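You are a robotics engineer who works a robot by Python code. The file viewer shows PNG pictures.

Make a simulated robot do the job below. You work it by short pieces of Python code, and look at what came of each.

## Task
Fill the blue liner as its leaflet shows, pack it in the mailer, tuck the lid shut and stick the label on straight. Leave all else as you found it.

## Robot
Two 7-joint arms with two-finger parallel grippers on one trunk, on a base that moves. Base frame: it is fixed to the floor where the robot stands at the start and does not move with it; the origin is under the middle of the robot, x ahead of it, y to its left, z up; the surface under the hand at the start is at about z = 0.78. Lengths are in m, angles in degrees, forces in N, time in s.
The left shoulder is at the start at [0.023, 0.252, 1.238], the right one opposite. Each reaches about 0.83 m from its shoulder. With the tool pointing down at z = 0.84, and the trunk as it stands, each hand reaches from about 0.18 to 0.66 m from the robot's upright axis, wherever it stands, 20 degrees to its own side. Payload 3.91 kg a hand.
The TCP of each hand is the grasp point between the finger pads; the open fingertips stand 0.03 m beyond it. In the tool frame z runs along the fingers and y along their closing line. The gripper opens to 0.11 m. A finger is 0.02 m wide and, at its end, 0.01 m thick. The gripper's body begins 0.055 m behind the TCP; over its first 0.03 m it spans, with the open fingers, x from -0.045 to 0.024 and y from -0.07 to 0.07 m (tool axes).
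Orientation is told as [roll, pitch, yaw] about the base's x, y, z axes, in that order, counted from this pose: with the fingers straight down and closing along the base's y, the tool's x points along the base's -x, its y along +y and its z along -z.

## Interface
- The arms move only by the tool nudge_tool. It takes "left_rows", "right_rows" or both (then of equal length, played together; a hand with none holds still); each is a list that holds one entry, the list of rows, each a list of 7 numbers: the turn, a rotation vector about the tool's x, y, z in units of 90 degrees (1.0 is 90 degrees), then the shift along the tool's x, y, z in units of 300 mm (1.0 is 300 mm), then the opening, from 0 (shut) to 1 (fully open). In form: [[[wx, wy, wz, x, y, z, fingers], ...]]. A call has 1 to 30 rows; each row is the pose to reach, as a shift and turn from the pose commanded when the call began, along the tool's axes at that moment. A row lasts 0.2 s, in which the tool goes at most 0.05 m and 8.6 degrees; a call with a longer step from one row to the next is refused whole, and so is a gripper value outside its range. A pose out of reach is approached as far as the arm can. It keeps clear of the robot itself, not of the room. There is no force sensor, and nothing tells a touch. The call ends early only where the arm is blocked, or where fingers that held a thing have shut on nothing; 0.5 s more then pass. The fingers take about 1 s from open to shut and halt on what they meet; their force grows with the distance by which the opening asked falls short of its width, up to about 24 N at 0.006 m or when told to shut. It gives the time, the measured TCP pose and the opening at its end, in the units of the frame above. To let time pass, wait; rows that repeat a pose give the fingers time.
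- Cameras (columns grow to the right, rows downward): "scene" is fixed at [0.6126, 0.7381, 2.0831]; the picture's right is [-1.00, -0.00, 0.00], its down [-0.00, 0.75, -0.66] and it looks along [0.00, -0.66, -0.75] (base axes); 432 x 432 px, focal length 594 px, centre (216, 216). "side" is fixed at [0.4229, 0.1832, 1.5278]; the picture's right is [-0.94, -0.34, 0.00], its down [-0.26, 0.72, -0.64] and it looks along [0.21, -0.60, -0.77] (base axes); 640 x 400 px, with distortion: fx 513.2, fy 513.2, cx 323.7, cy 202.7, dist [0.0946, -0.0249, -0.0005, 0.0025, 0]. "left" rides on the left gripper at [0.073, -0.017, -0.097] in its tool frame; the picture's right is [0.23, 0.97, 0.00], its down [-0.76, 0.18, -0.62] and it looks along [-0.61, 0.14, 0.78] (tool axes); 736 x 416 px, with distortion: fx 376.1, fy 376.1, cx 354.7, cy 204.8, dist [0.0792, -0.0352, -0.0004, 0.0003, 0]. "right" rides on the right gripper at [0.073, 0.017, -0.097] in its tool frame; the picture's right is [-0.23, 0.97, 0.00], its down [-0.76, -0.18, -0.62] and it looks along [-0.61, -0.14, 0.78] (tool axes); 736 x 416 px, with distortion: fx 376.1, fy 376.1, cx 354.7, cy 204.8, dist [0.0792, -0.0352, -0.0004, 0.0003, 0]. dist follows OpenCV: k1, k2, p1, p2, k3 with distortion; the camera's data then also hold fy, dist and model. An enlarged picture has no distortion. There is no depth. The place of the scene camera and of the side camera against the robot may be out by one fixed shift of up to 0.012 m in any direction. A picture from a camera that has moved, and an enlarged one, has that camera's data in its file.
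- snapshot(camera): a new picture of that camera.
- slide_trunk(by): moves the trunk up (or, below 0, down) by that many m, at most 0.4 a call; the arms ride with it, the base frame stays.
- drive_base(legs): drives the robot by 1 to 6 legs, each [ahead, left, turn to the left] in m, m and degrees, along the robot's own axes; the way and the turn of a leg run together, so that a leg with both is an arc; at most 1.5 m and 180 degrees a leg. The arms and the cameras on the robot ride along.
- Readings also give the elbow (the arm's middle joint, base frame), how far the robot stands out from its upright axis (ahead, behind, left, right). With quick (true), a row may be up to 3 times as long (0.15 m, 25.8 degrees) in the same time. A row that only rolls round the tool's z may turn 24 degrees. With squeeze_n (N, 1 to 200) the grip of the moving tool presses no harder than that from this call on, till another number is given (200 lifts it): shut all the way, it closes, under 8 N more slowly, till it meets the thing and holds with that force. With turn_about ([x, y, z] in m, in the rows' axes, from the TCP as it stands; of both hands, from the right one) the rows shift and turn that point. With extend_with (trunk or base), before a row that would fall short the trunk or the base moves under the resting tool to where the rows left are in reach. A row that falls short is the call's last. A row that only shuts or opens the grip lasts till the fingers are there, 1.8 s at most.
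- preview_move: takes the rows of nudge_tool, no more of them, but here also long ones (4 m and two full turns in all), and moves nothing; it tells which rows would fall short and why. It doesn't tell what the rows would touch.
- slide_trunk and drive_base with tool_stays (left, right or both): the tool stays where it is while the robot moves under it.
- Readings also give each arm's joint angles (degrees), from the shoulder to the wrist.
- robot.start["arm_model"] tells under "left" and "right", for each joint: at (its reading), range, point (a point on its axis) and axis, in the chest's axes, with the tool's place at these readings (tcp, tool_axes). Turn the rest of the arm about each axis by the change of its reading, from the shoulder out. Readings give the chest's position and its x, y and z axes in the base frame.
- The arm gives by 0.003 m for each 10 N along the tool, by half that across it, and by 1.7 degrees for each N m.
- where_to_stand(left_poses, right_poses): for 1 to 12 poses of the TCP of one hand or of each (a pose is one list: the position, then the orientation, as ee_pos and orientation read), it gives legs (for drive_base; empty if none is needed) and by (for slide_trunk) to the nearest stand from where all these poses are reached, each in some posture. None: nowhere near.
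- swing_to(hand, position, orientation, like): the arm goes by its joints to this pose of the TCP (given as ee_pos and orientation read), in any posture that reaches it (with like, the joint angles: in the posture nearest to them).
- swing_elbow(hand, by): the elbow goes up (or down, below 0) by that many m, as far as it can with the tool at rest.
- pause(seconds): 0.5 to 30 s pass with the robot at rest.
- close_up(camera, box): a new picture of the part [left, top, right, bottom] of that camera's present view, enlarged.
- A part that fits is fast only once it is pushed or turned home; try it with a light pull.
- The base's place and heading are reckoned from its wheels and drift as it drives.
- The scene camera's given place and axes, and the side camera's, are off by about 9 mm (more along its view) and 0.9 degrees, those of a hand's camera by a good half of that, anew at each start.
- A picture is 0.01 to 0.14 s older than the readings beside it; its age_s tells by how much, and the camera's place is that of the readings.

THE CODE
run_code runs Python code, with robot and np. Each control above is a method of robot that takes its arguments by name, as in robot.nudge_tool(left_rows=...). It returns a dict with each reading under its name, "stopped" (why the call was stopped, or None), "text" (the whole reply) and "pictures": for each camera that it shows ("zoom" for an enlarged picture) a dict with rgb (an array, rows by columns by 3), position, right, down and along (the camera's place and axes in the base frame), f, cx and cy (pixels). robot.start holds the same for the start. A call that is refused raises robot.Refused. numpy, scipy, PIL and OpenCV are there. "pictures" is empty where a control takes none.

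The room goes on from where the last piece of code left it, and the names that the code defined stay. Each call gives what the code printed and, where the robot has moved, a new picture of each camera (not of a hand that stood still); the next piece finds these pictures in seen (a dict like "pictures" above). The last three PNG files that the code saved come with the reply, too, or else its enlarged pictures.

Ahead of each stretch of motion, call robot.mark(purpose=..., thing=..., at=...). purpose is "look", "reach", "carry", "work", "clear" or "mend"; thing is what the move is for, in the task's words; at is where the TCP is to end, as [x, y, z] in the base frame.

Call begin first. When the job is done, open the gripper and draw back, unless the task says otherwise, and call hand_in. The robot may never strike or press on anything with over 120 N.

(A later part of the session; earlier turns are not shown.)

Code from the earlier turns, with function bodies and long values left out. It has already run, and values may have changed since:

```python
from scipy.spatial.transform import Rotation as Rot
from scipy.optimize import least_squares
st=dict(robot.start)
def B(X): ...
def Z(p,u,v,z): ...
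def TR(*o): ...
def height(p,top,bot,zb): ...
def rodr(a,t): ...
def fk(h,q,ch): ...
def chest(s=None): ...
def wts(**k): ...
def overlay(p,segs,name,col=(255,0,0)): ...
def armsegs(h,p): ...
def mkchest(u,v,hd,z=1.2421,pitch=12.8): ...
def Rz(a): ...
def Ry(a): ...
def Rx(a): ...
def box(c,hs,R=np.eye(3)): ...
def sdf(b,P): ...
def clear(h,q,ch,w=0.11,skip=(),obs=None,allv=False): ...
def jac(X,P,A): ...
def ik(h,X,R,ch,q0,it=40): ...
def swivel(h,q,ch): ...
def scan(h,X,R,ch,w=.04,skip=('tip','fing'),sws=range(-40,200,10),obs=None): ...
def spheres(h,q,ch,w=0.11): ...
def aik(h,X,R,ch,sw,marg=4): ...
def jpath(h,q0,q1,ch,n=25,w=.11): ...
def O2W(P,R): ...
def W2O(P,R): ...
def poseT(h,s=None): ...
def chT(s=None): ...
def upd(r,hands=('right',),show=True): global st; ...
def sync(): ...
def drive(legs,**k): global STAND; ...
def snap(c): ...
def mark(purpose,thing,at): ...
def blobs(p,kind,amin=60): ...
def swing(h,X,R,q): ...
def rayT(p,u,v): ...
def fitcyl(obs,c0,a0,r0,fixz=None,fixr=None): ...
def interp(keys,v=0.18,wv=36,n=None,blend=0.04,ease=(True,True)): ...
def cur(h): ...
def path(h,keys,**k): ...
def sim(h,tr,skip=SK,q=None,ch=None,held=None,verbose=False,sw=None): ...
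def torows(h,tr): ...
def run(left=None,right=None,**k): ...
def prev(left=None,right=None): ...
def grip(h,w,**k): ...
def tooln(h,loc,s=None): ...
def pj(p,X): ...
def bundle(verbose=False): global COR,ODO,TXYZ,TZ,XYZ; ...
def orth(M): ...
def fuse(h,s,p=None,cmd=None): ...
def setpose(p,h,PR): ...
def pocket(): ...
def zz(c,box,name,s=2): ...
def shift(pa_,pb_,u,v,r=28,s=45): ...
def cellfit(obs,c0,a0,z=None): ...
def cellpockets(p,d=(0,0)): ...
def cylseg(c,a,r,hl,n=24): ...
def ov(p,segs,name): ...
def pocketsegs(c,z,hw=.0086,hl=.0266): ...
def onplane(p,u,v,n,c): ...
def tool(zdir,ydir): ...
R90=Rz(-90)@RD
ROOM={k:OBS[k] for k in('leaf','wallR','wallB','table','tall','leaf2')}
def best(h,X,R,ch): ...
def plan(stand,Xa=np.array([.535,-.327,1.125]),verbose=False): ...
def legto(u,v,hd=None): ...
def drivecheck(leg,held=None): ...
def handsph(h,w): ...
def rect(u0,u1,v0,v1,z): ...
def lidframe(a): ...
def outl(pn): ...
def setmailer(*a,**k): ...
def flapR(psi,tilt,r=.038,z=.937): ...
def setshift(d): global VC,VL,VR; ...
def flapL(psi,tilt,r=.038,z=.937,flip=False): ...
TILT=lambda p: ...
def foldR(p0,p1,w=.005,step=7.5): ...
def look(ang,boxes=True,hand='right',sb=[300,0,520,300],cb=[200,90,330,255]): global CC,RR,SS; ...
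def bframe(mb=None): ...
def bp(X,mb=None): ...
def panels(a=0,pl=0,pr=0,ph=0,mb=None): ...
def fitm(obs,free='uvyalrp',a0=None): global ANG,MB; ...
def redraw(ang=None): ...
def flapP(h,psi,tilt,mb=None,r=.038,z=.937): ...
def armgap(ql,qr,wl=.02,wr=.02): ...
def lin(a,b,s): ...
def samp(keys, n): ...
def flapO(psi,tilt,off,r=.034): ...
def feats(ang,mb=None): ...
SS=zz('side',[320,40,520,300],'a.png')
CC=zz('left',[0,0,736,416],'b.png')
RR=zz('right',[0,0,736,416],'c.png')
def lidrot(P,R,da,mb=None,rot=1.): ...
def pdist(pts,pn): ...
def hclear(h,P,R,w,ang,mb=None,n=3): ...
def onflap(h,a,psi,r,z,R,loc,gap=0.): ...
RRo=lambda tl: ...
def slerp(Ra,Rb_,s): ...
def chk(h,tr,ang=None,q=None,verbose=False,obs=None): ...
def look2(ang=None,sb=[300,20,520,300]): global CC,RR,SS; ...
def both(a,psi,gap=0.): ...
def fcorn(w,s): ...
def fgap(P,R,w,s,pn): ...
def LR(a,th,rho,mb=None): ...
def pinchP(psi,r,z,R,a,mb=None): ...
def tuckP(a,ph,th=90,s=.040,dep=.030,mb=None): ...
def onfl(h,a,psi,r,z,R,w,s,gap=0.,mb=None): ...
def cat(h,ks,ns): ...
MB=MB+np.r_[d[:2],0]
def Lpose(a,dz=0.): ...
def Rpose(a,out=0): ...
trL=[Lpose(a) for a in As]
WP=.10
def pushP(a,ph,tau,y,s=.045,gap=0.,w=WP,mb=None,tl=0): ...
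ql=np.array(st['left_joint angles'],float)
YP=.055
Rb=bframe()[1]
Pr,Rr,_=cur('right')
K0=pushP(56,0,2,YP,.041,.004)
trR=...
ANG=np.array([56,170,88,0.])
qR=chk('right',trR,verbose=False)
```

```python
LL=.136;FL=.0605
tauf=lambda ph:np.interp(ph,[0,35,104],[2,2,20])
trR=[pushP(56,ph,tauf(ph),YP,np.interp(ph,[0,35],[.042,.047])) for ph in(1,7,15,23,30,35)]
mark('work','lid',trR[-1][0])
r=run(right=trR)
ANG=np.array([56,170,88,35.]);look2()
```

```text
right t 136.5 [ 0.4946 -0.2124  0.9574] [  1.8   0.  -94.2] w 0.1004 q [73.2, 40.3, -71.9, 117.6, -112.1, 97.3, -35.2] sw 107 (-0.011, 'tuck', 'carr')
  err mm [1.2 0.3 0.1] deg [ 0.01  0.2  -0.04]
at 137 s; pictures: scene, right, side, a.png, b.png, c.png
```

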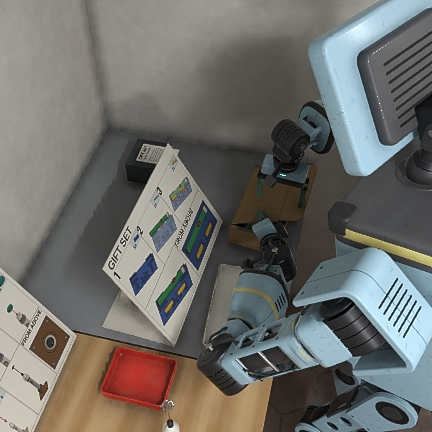

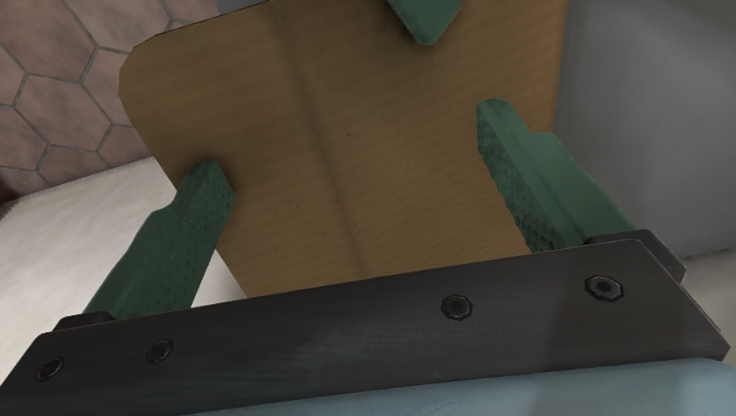

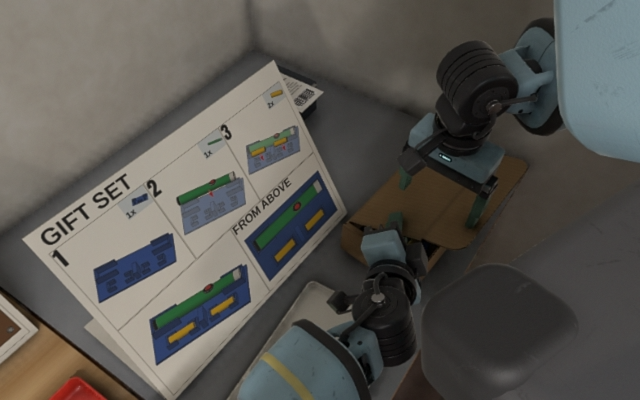

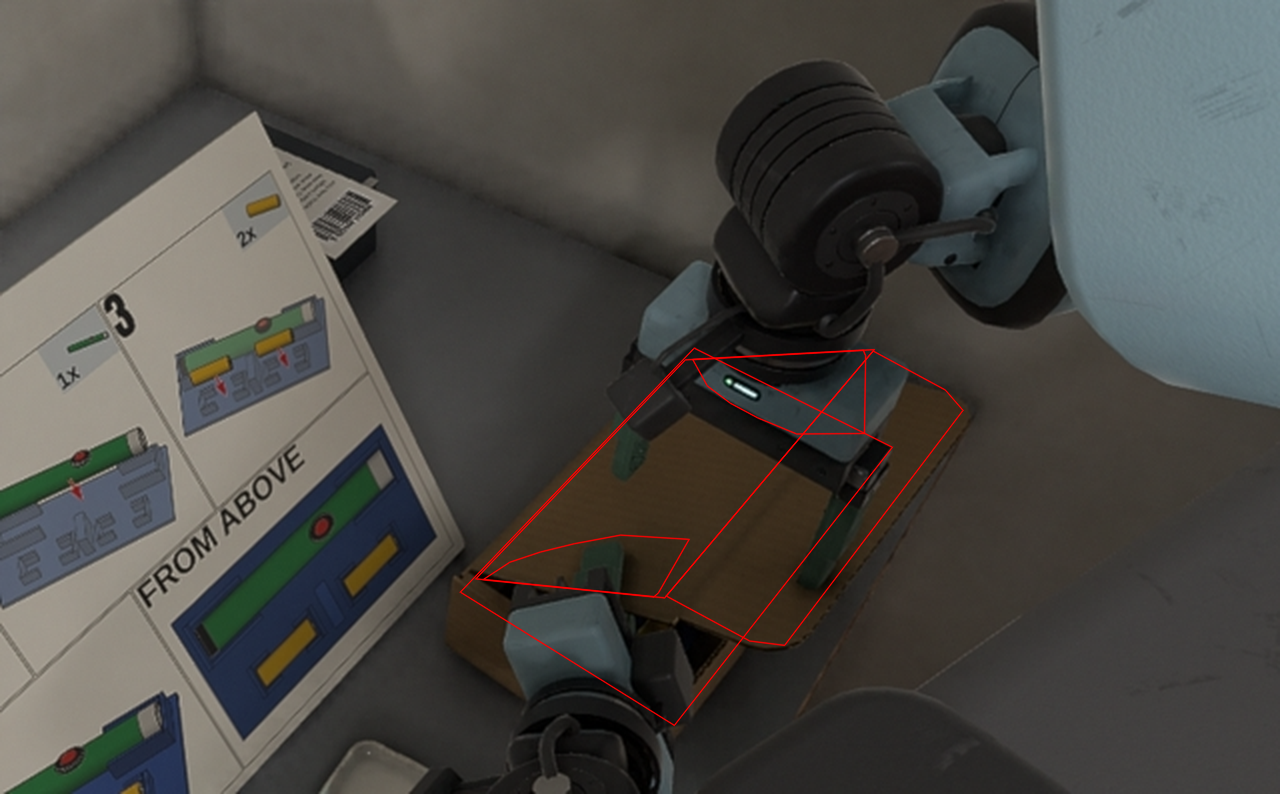

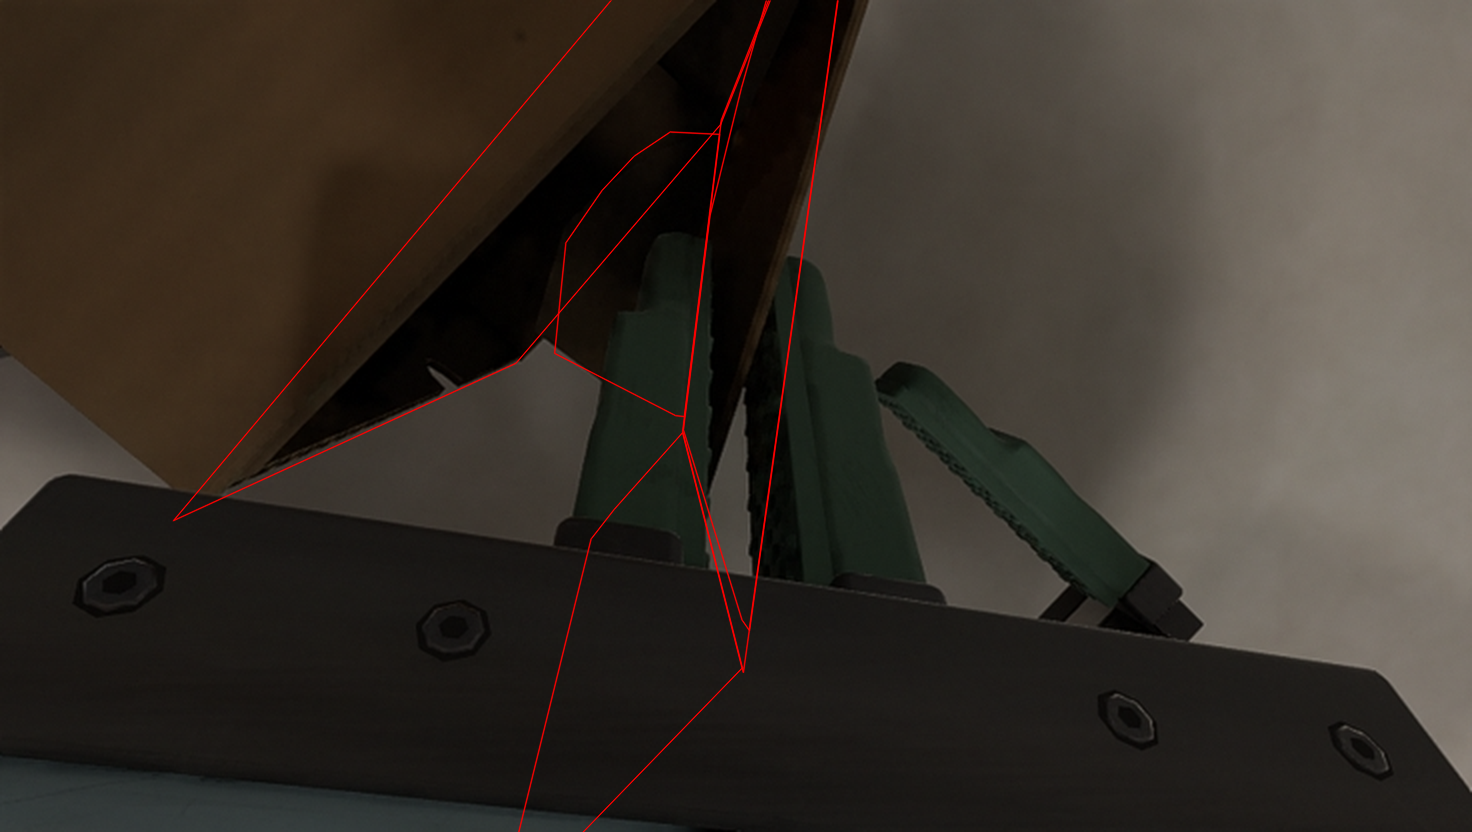

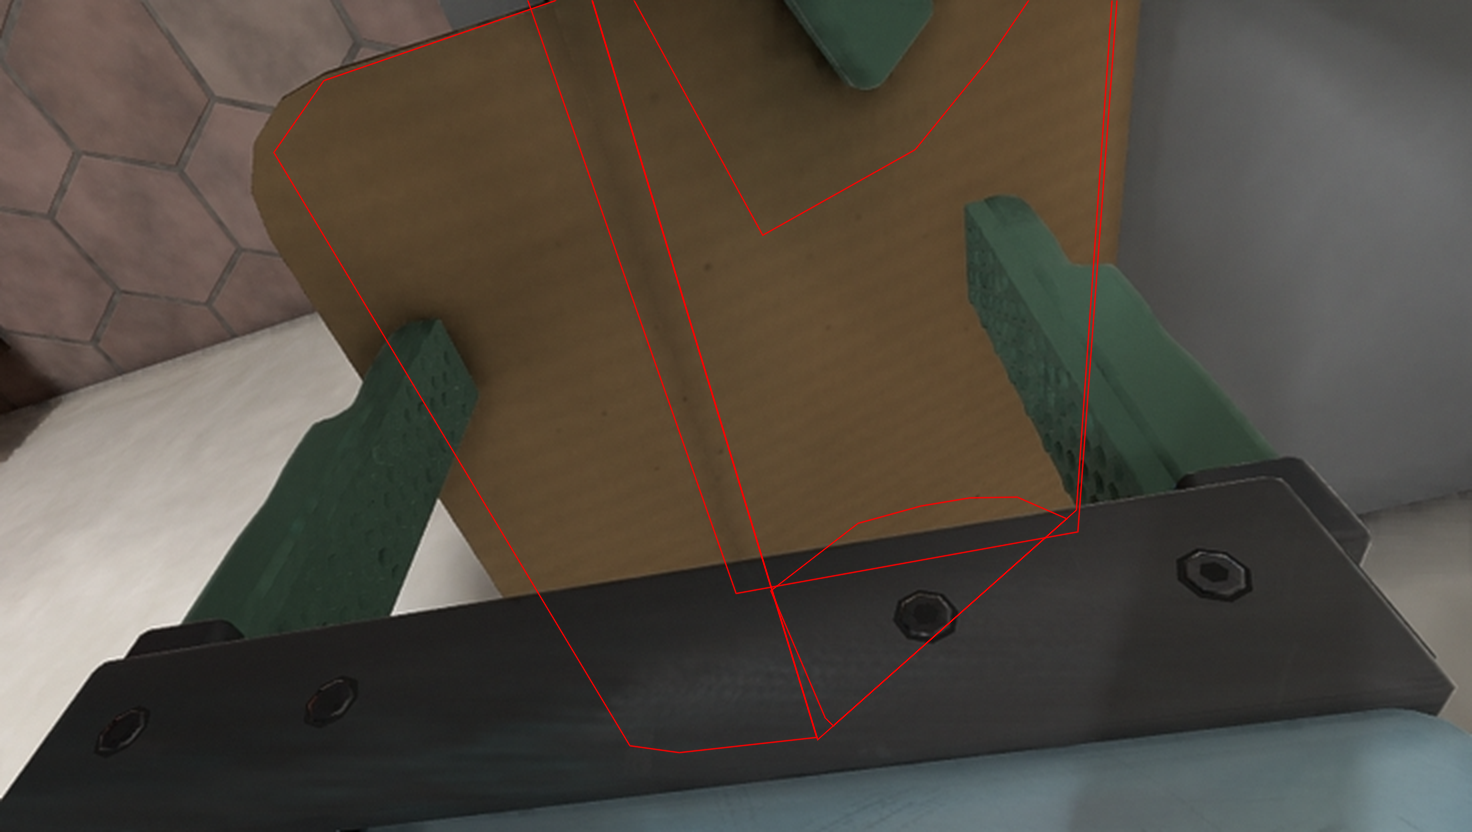

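```python
print(st['left_grip_width'],poseT('left')[0]-cur('left')[0],np.degrees(Rot.from_matrix(poseT('left')[1]@cur('left')[1].T).as_rotvec()))
print(poseT('right')[0]-cur('right')[0],np.degrees(Rot.from_matrix(poseT('right')[1]@cur('right')[1].T).as_rotvec()))
def fit6(obs,x0):
    rs=[(n,*rayT(p,u,v)) for n,p,u,v in obs]
    def FF(x):
        F=feats([x[3],170,88,x[4]],x[:3]);Rb=bframe(x[:3])[1];O=bp([-.0702,0,.7805],x[:3]);Q=Rb@Ry(-x[5])@Rb.T
        return {k:O+Q@(v-O) for k,v in F.items()}
    def f(x):
        F=FF(x);r=[]
        for n,o,d in rs:
            if '-' in n:
                a,b=[F[k] for k in n.split('-')];c=np.cross(d,b-a);r.append(np.r_[(a-o)@c/np.linalg.norm(c),0,0])
            else: r.append(np.cross(F[n]-o,d))
        return np.concatenate(r)*1000
    s=least_squares(f,x0,x_scale=[.001,.001,1,1,1,1],loss='soft_l1');print('u v yaw a ph pitch',np.round(s.x,4),np.round(np.linalg.norm(s.fun.reshape(-1,3),axis=1),1));return s.x
x=fit6([('BLt',SS,453,574),('BLb',SS,445,642),('hL',SS,474,568),('crL',SS,680,620),('tL-tR',SS,880,540),('tL-tR',SS,960,432),('crR',SS,882,352),
('FRt',CC,519,362),('fRt',CC,534,333),('FLt-FRt',CC,300,462),('FLt-FLb',CC,100,428),('hL-crL',CC,860,20),('hL-crL',CC,730,445),
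('crL-crR',RR,575,50),('crL-crR',RR,740,540),('tL-tR',RR,320,316),('tL-tR',RR,495,585),('hL-hR',RR,1138,30),('hL-hR',RR,1120,250)],[*MB,62,10,4])
```

```text
0.0089 [-0.0012  0.0024 -0.0025] [ 0.3067  0.0325 -0.381 ]
[0.0012 0.0003 0.0001] [ 0.0145  0.1995 -0.0435]
u v yaw a ph pitch [ 0.5389 -0.2716 -4.2202 61.4123 12.3251  3.9918] [3.2 1.4 1.9 2.7 0.5 0.1 9.  2.  2.  1.5 0.2 0.1 0.2 1.2 2.4 0.3 0.1 0.3
 0.3]
at 137 s; pictures: none, as the robot has not moved
```

```python
Rb=bframe()[1]
def Lroll(P,R,da,dP=(0,0,0)):
    C=P+.014*R[:,2];Q=Rb@Ry(-da)@Rb.T;return C+Q@(P-C)+Rb@np.array(dP),Q@R,0.
P,R,_=cur('left')
trL=[Lroll(P,R,-10*s,(0,0,.002*s)) for s in(.2,.5,.8,1)]
mark('work','lid',trL[-1][0])
r=run(left=trL);look2()
```

```text
left t 137.6 [ 0.5299 -0.1593  0.8981] [  65.8  -32.1 -146.3] w 0.0089 q [52.2, 19.6, -85.4, 104.7, -17.5, -39.7, 9.7] sw 123 (0.025, 'mailer', 'tip')
  err mm [-0.8  2.3 -0.7] deg [ 0.57 -0.89 -0.48]
at 138 s; pictures: scene, left, side, a.png, b.png, c.png
```

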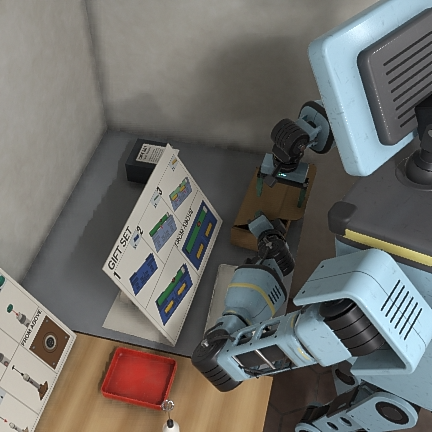

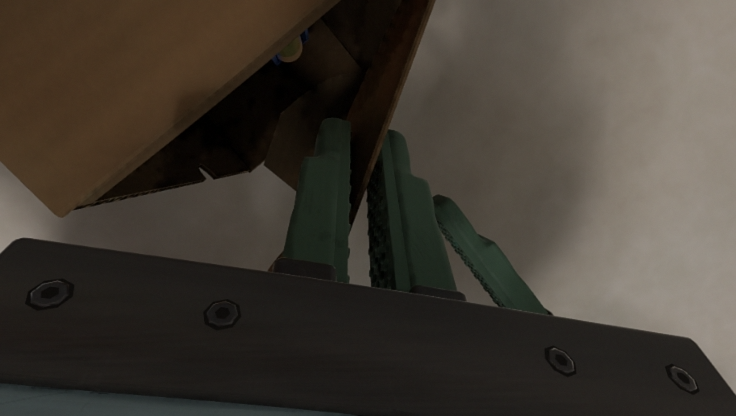

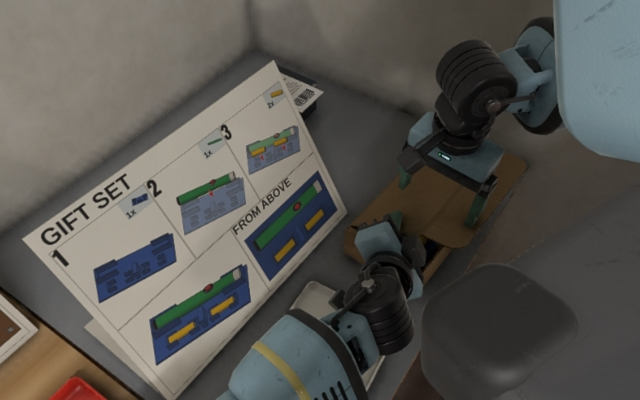

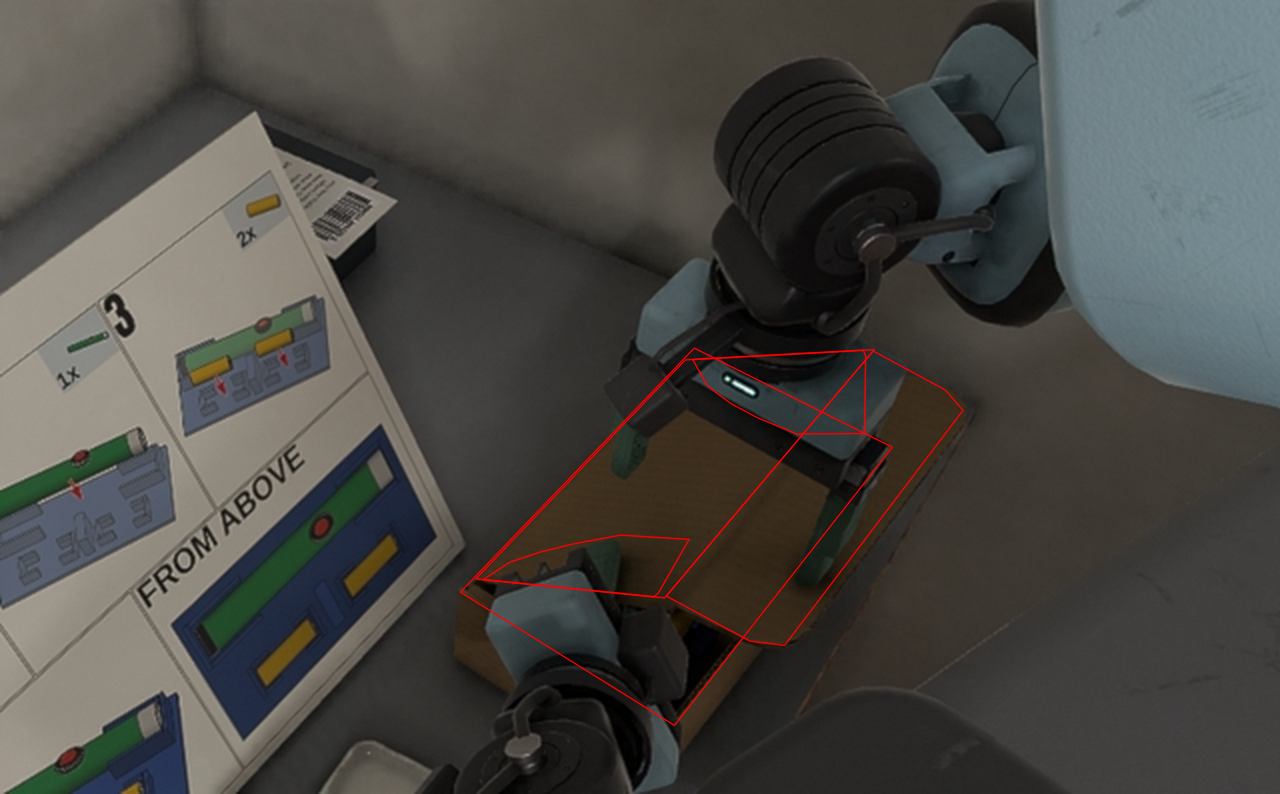

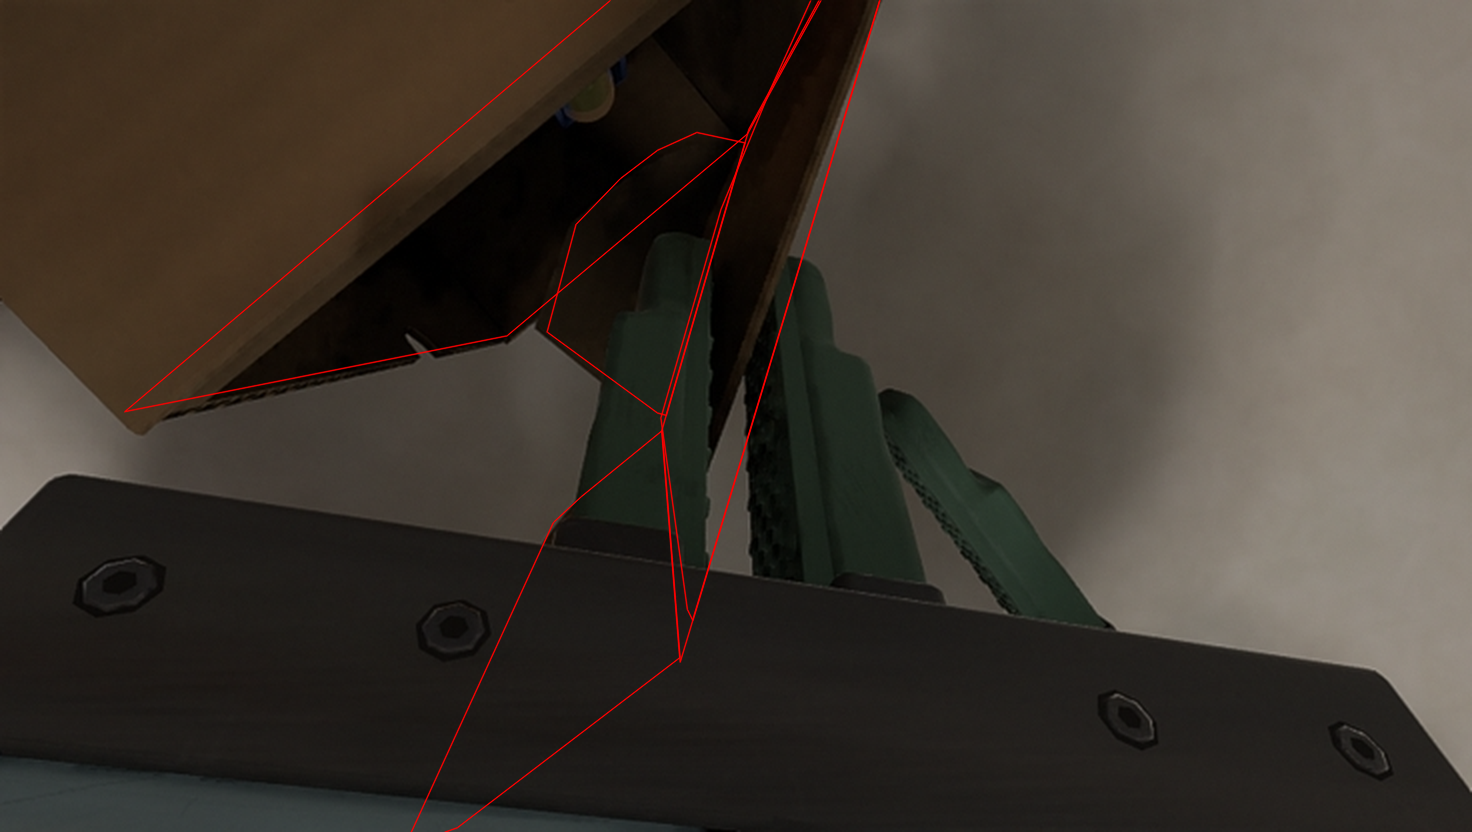

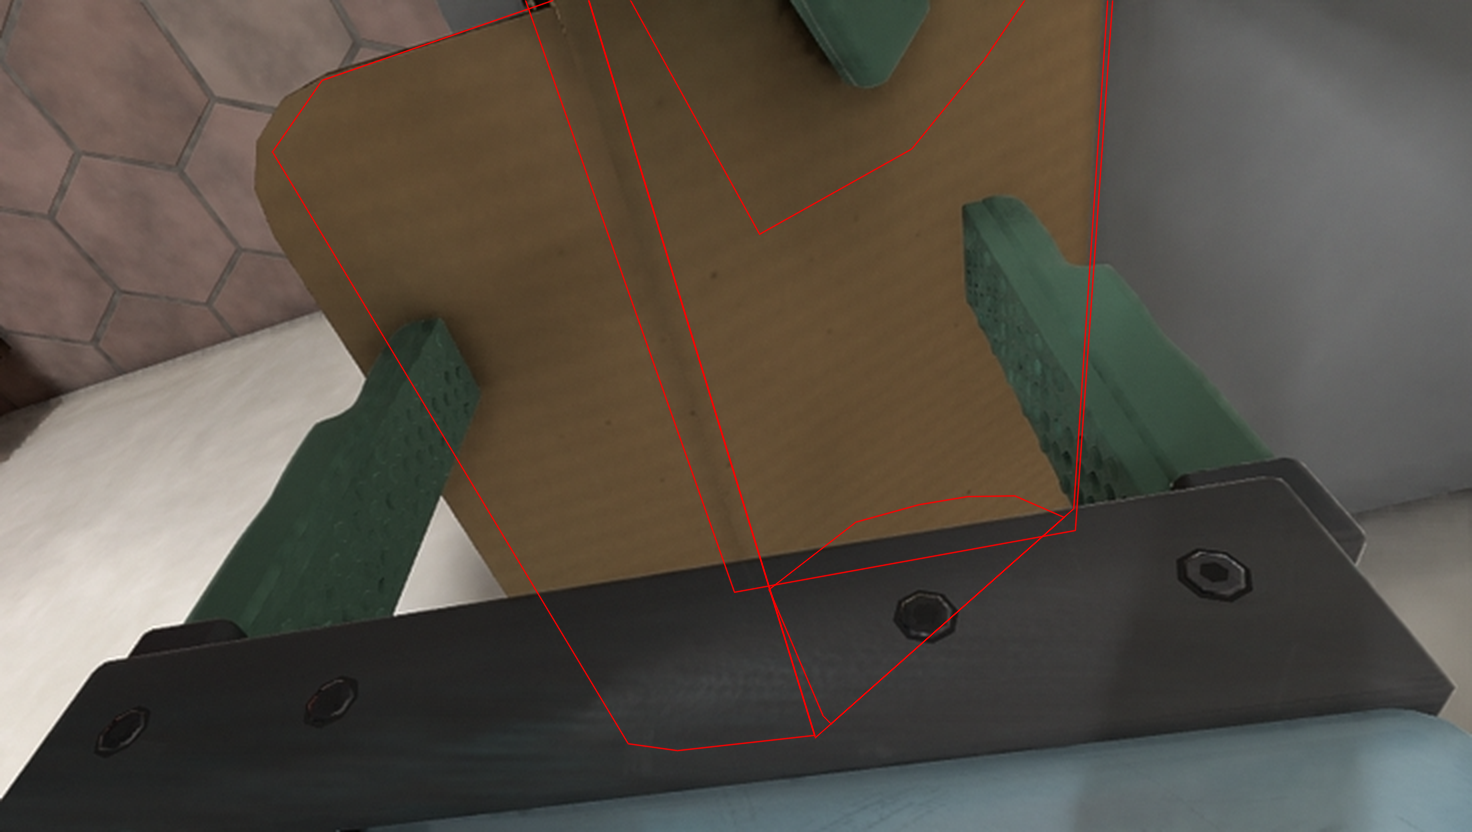

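```python
x=fit6([('BLt',SS,458,589),('BLb',SS,454,658),('crL',SS,674,604),('tL-tR',SS,876,538),('tL-tR',SS,958,430),('crR',SS,878,350),
('FRt',CC,507,343),('fRt',CC,535,326),('FLt',CC,140,434),('hL-crL',CC,870,20),('hL-crL',CC,722,445),
('crL-crR',RR,578,50),('crL-crR',RR,738,540),('tL-tR',RR,324,312),('tL-tR',RR,500,585),('hL-hR',RR,1110,30),('hL-hR',RR,1092,250)],[*MB,59,27,0])
MB=x[:3].copy();A1=x[3]+x[5]*.5
P,R,w=cur('right');O,Rt,_=panels(A1,170,88,x[4])['tuck'];print('edge on tuck',np.round(Rt.T@(P+R@[0,-w/2,.03]-O),4))
trR=[pushP(A1,ph,tauf(ph),YP,.0475) for ph in(34,42,51,60,67,72)];print(trR[0][0]-P)
```

```text
u v yaw a ph pitch [ 0.5317 -0.2705 -4.171  57.7843 24.3886  1.2691] [1.9 1.2 1.6 0.6 0.9 4.1 2.9 1.6 3.2 0.6 0.1 0.3 0.4 0.5 0.3 0.8 0.1]
edge on tuck [0.0002 0.0548 0.0448]
[-0.0031  0.0004 -0.006 ]
at 138 s; pictures: none, as the robot has not moved
```

```python
mark('work','lid',trR[-1][0])
r=run(right=trR)
ANG=np.array([A1,170,88,72.]);look2()
print(st['left_grip_width'],poseT('left')[0]-cur('left')[0],np.degrees(Rot.from_matrix(poseT('left')[1]@cur('left')[1].T).as_rotvec()))
```

```text
right t 139.2 [ 0.4955 -0.2141  0.9312] [ 11.   -0.2 -94.2] w 0.101 q [69.0, 43.3, -74.0, 121.9, -123.9, 89.6, -34.0] sw 106 (-0.006, 'tuck', 'carr')
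  err mm [ 1.  -1.5  1.4] deg [-0.15  0.67 -0.02]
0.0084 [ 0.0007  0.0013 -0.0002] [ 0.6748 -0.5809 -0.1382]
at 139 s; pictures: scene, right, side, a.png, b.png, c.png
```

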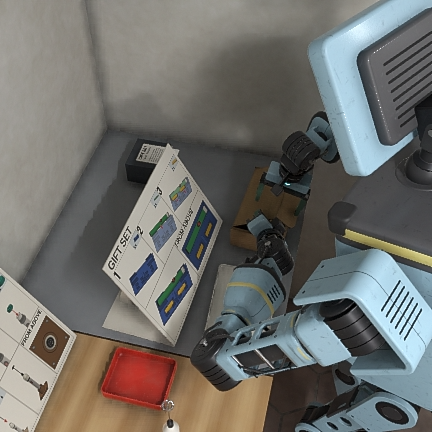

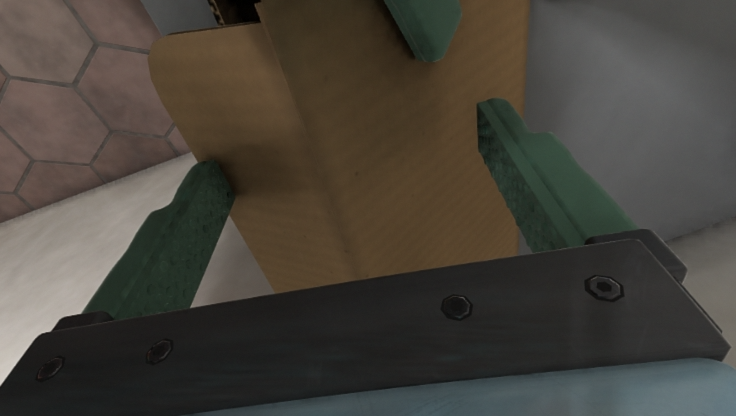

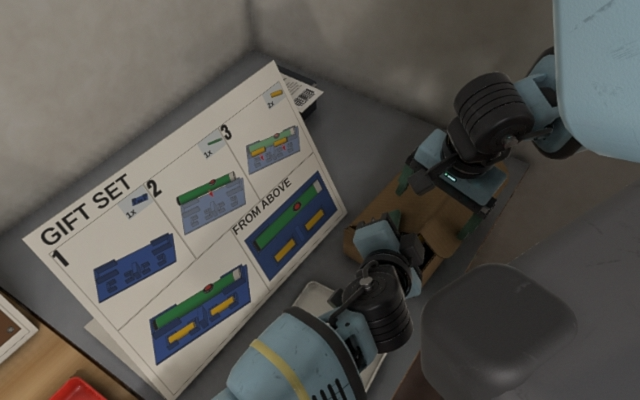

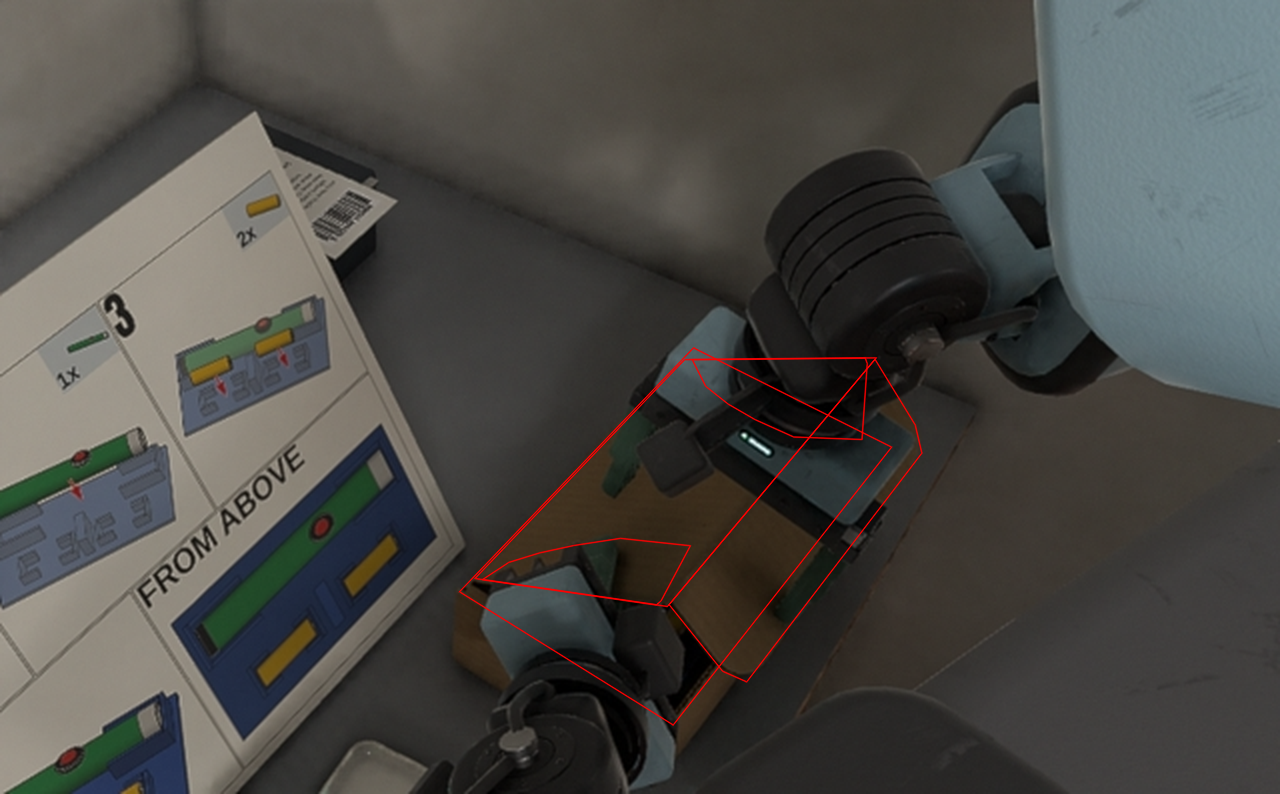

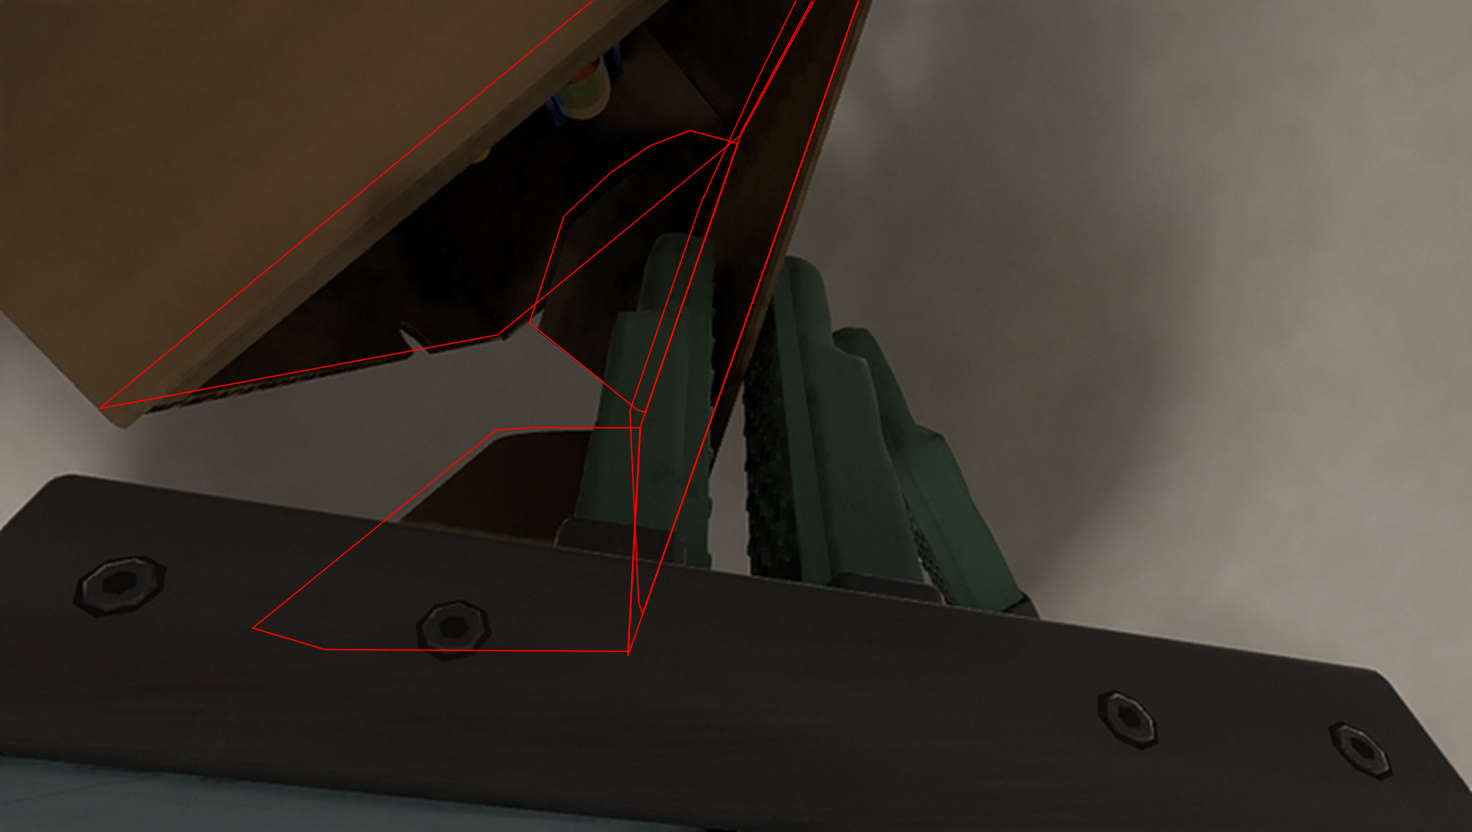

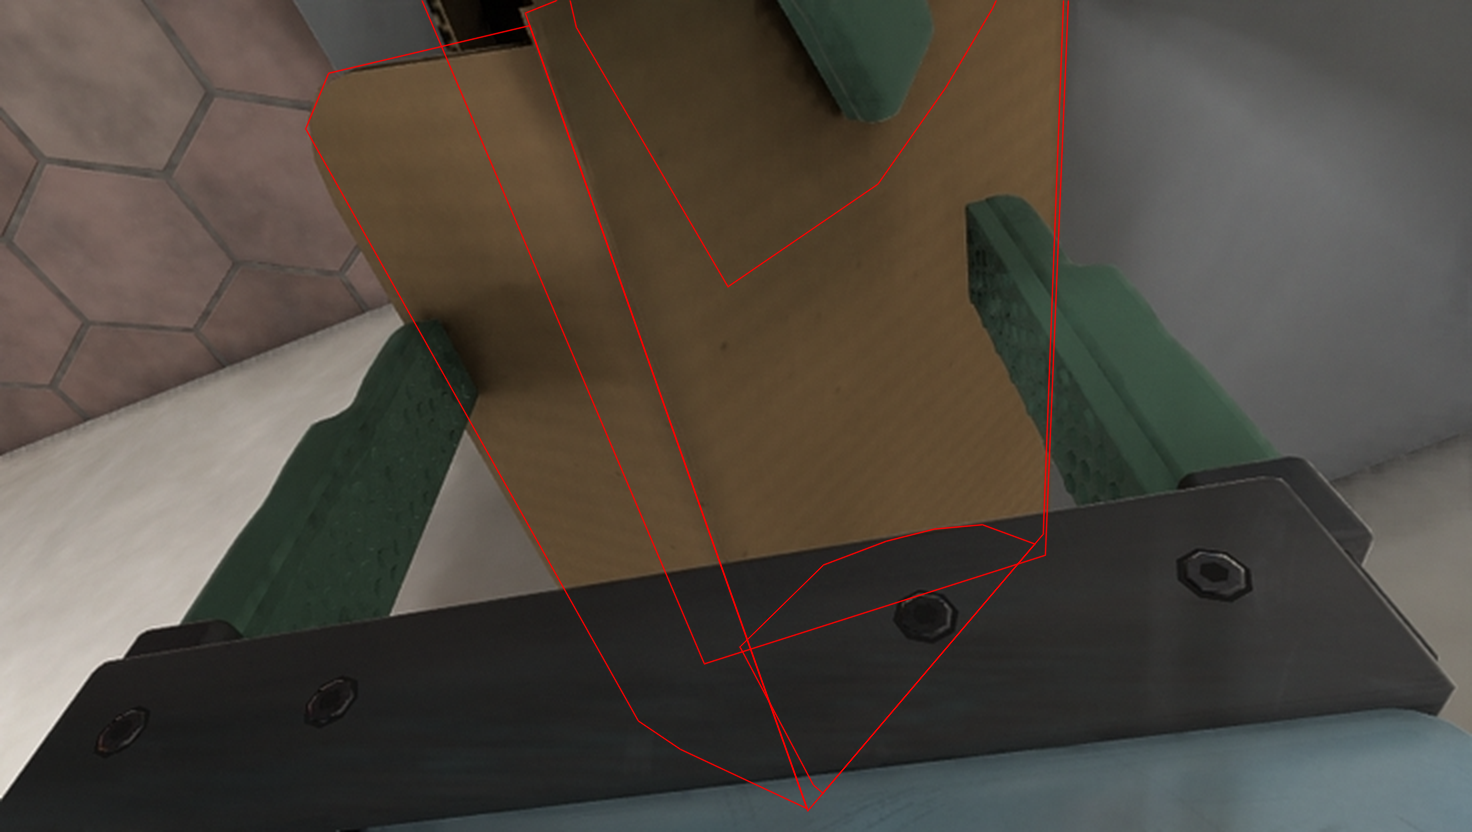

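```python
tauf=lambda ph:np.interp(ph,[72,104],[11.6,25])
trR=[pushP(A1,ph,tauf(ph),YP,s) for ph,s in((77,.047),(84,.0465),(92,.046),(99,.0455),(104,.045))]
qR=chk('right',trR,[(A1,170,88,p) for p in(77,84,92,99,104)]);print(armgap(np.array(st['left_joint angles'],float),qR[-1],.008,WP));prev(right=trR)
r=run(right=trR)
ANG=np.array([A1,170,88,102.]);look2()
print(st['left_grip_width'],poseT('left')[0]-cur('left')[0],np.degrees(Rot.from_matrix(poseT('left')[1]@cur('left')[1].T).as_rotvec()))
```

```text
right 5 rows; hand (0.0022, 'tuck', 'tip-') 0 room (0.032, 'wallR', 'elb') 4 q [  65.   46.  -75.  127. -140.   81.  -31.] sw 106
(np.float64(0.036), 'tip', 'tip')
every row is in reach
right t 140.6 [ 0.5053 -0.2134  0.9258] [ 24.2  -0.1 -94.1] w 0.101 q [64.9, 46.5, -75.1, 126.6, -138.9, 81.2, -30.9] sw 106 (-0.006, 'fL', 'fing')
  err mm [-1.   0.2  0.1] deg [-0.04  0.81  0.08]
0.0077 [0.0015 0.0006 0.0012] [ 0.3391 -0.6879 -0.1218]
at 141 s; pictures: scene, right, side, a.png, b.png, c.png
```

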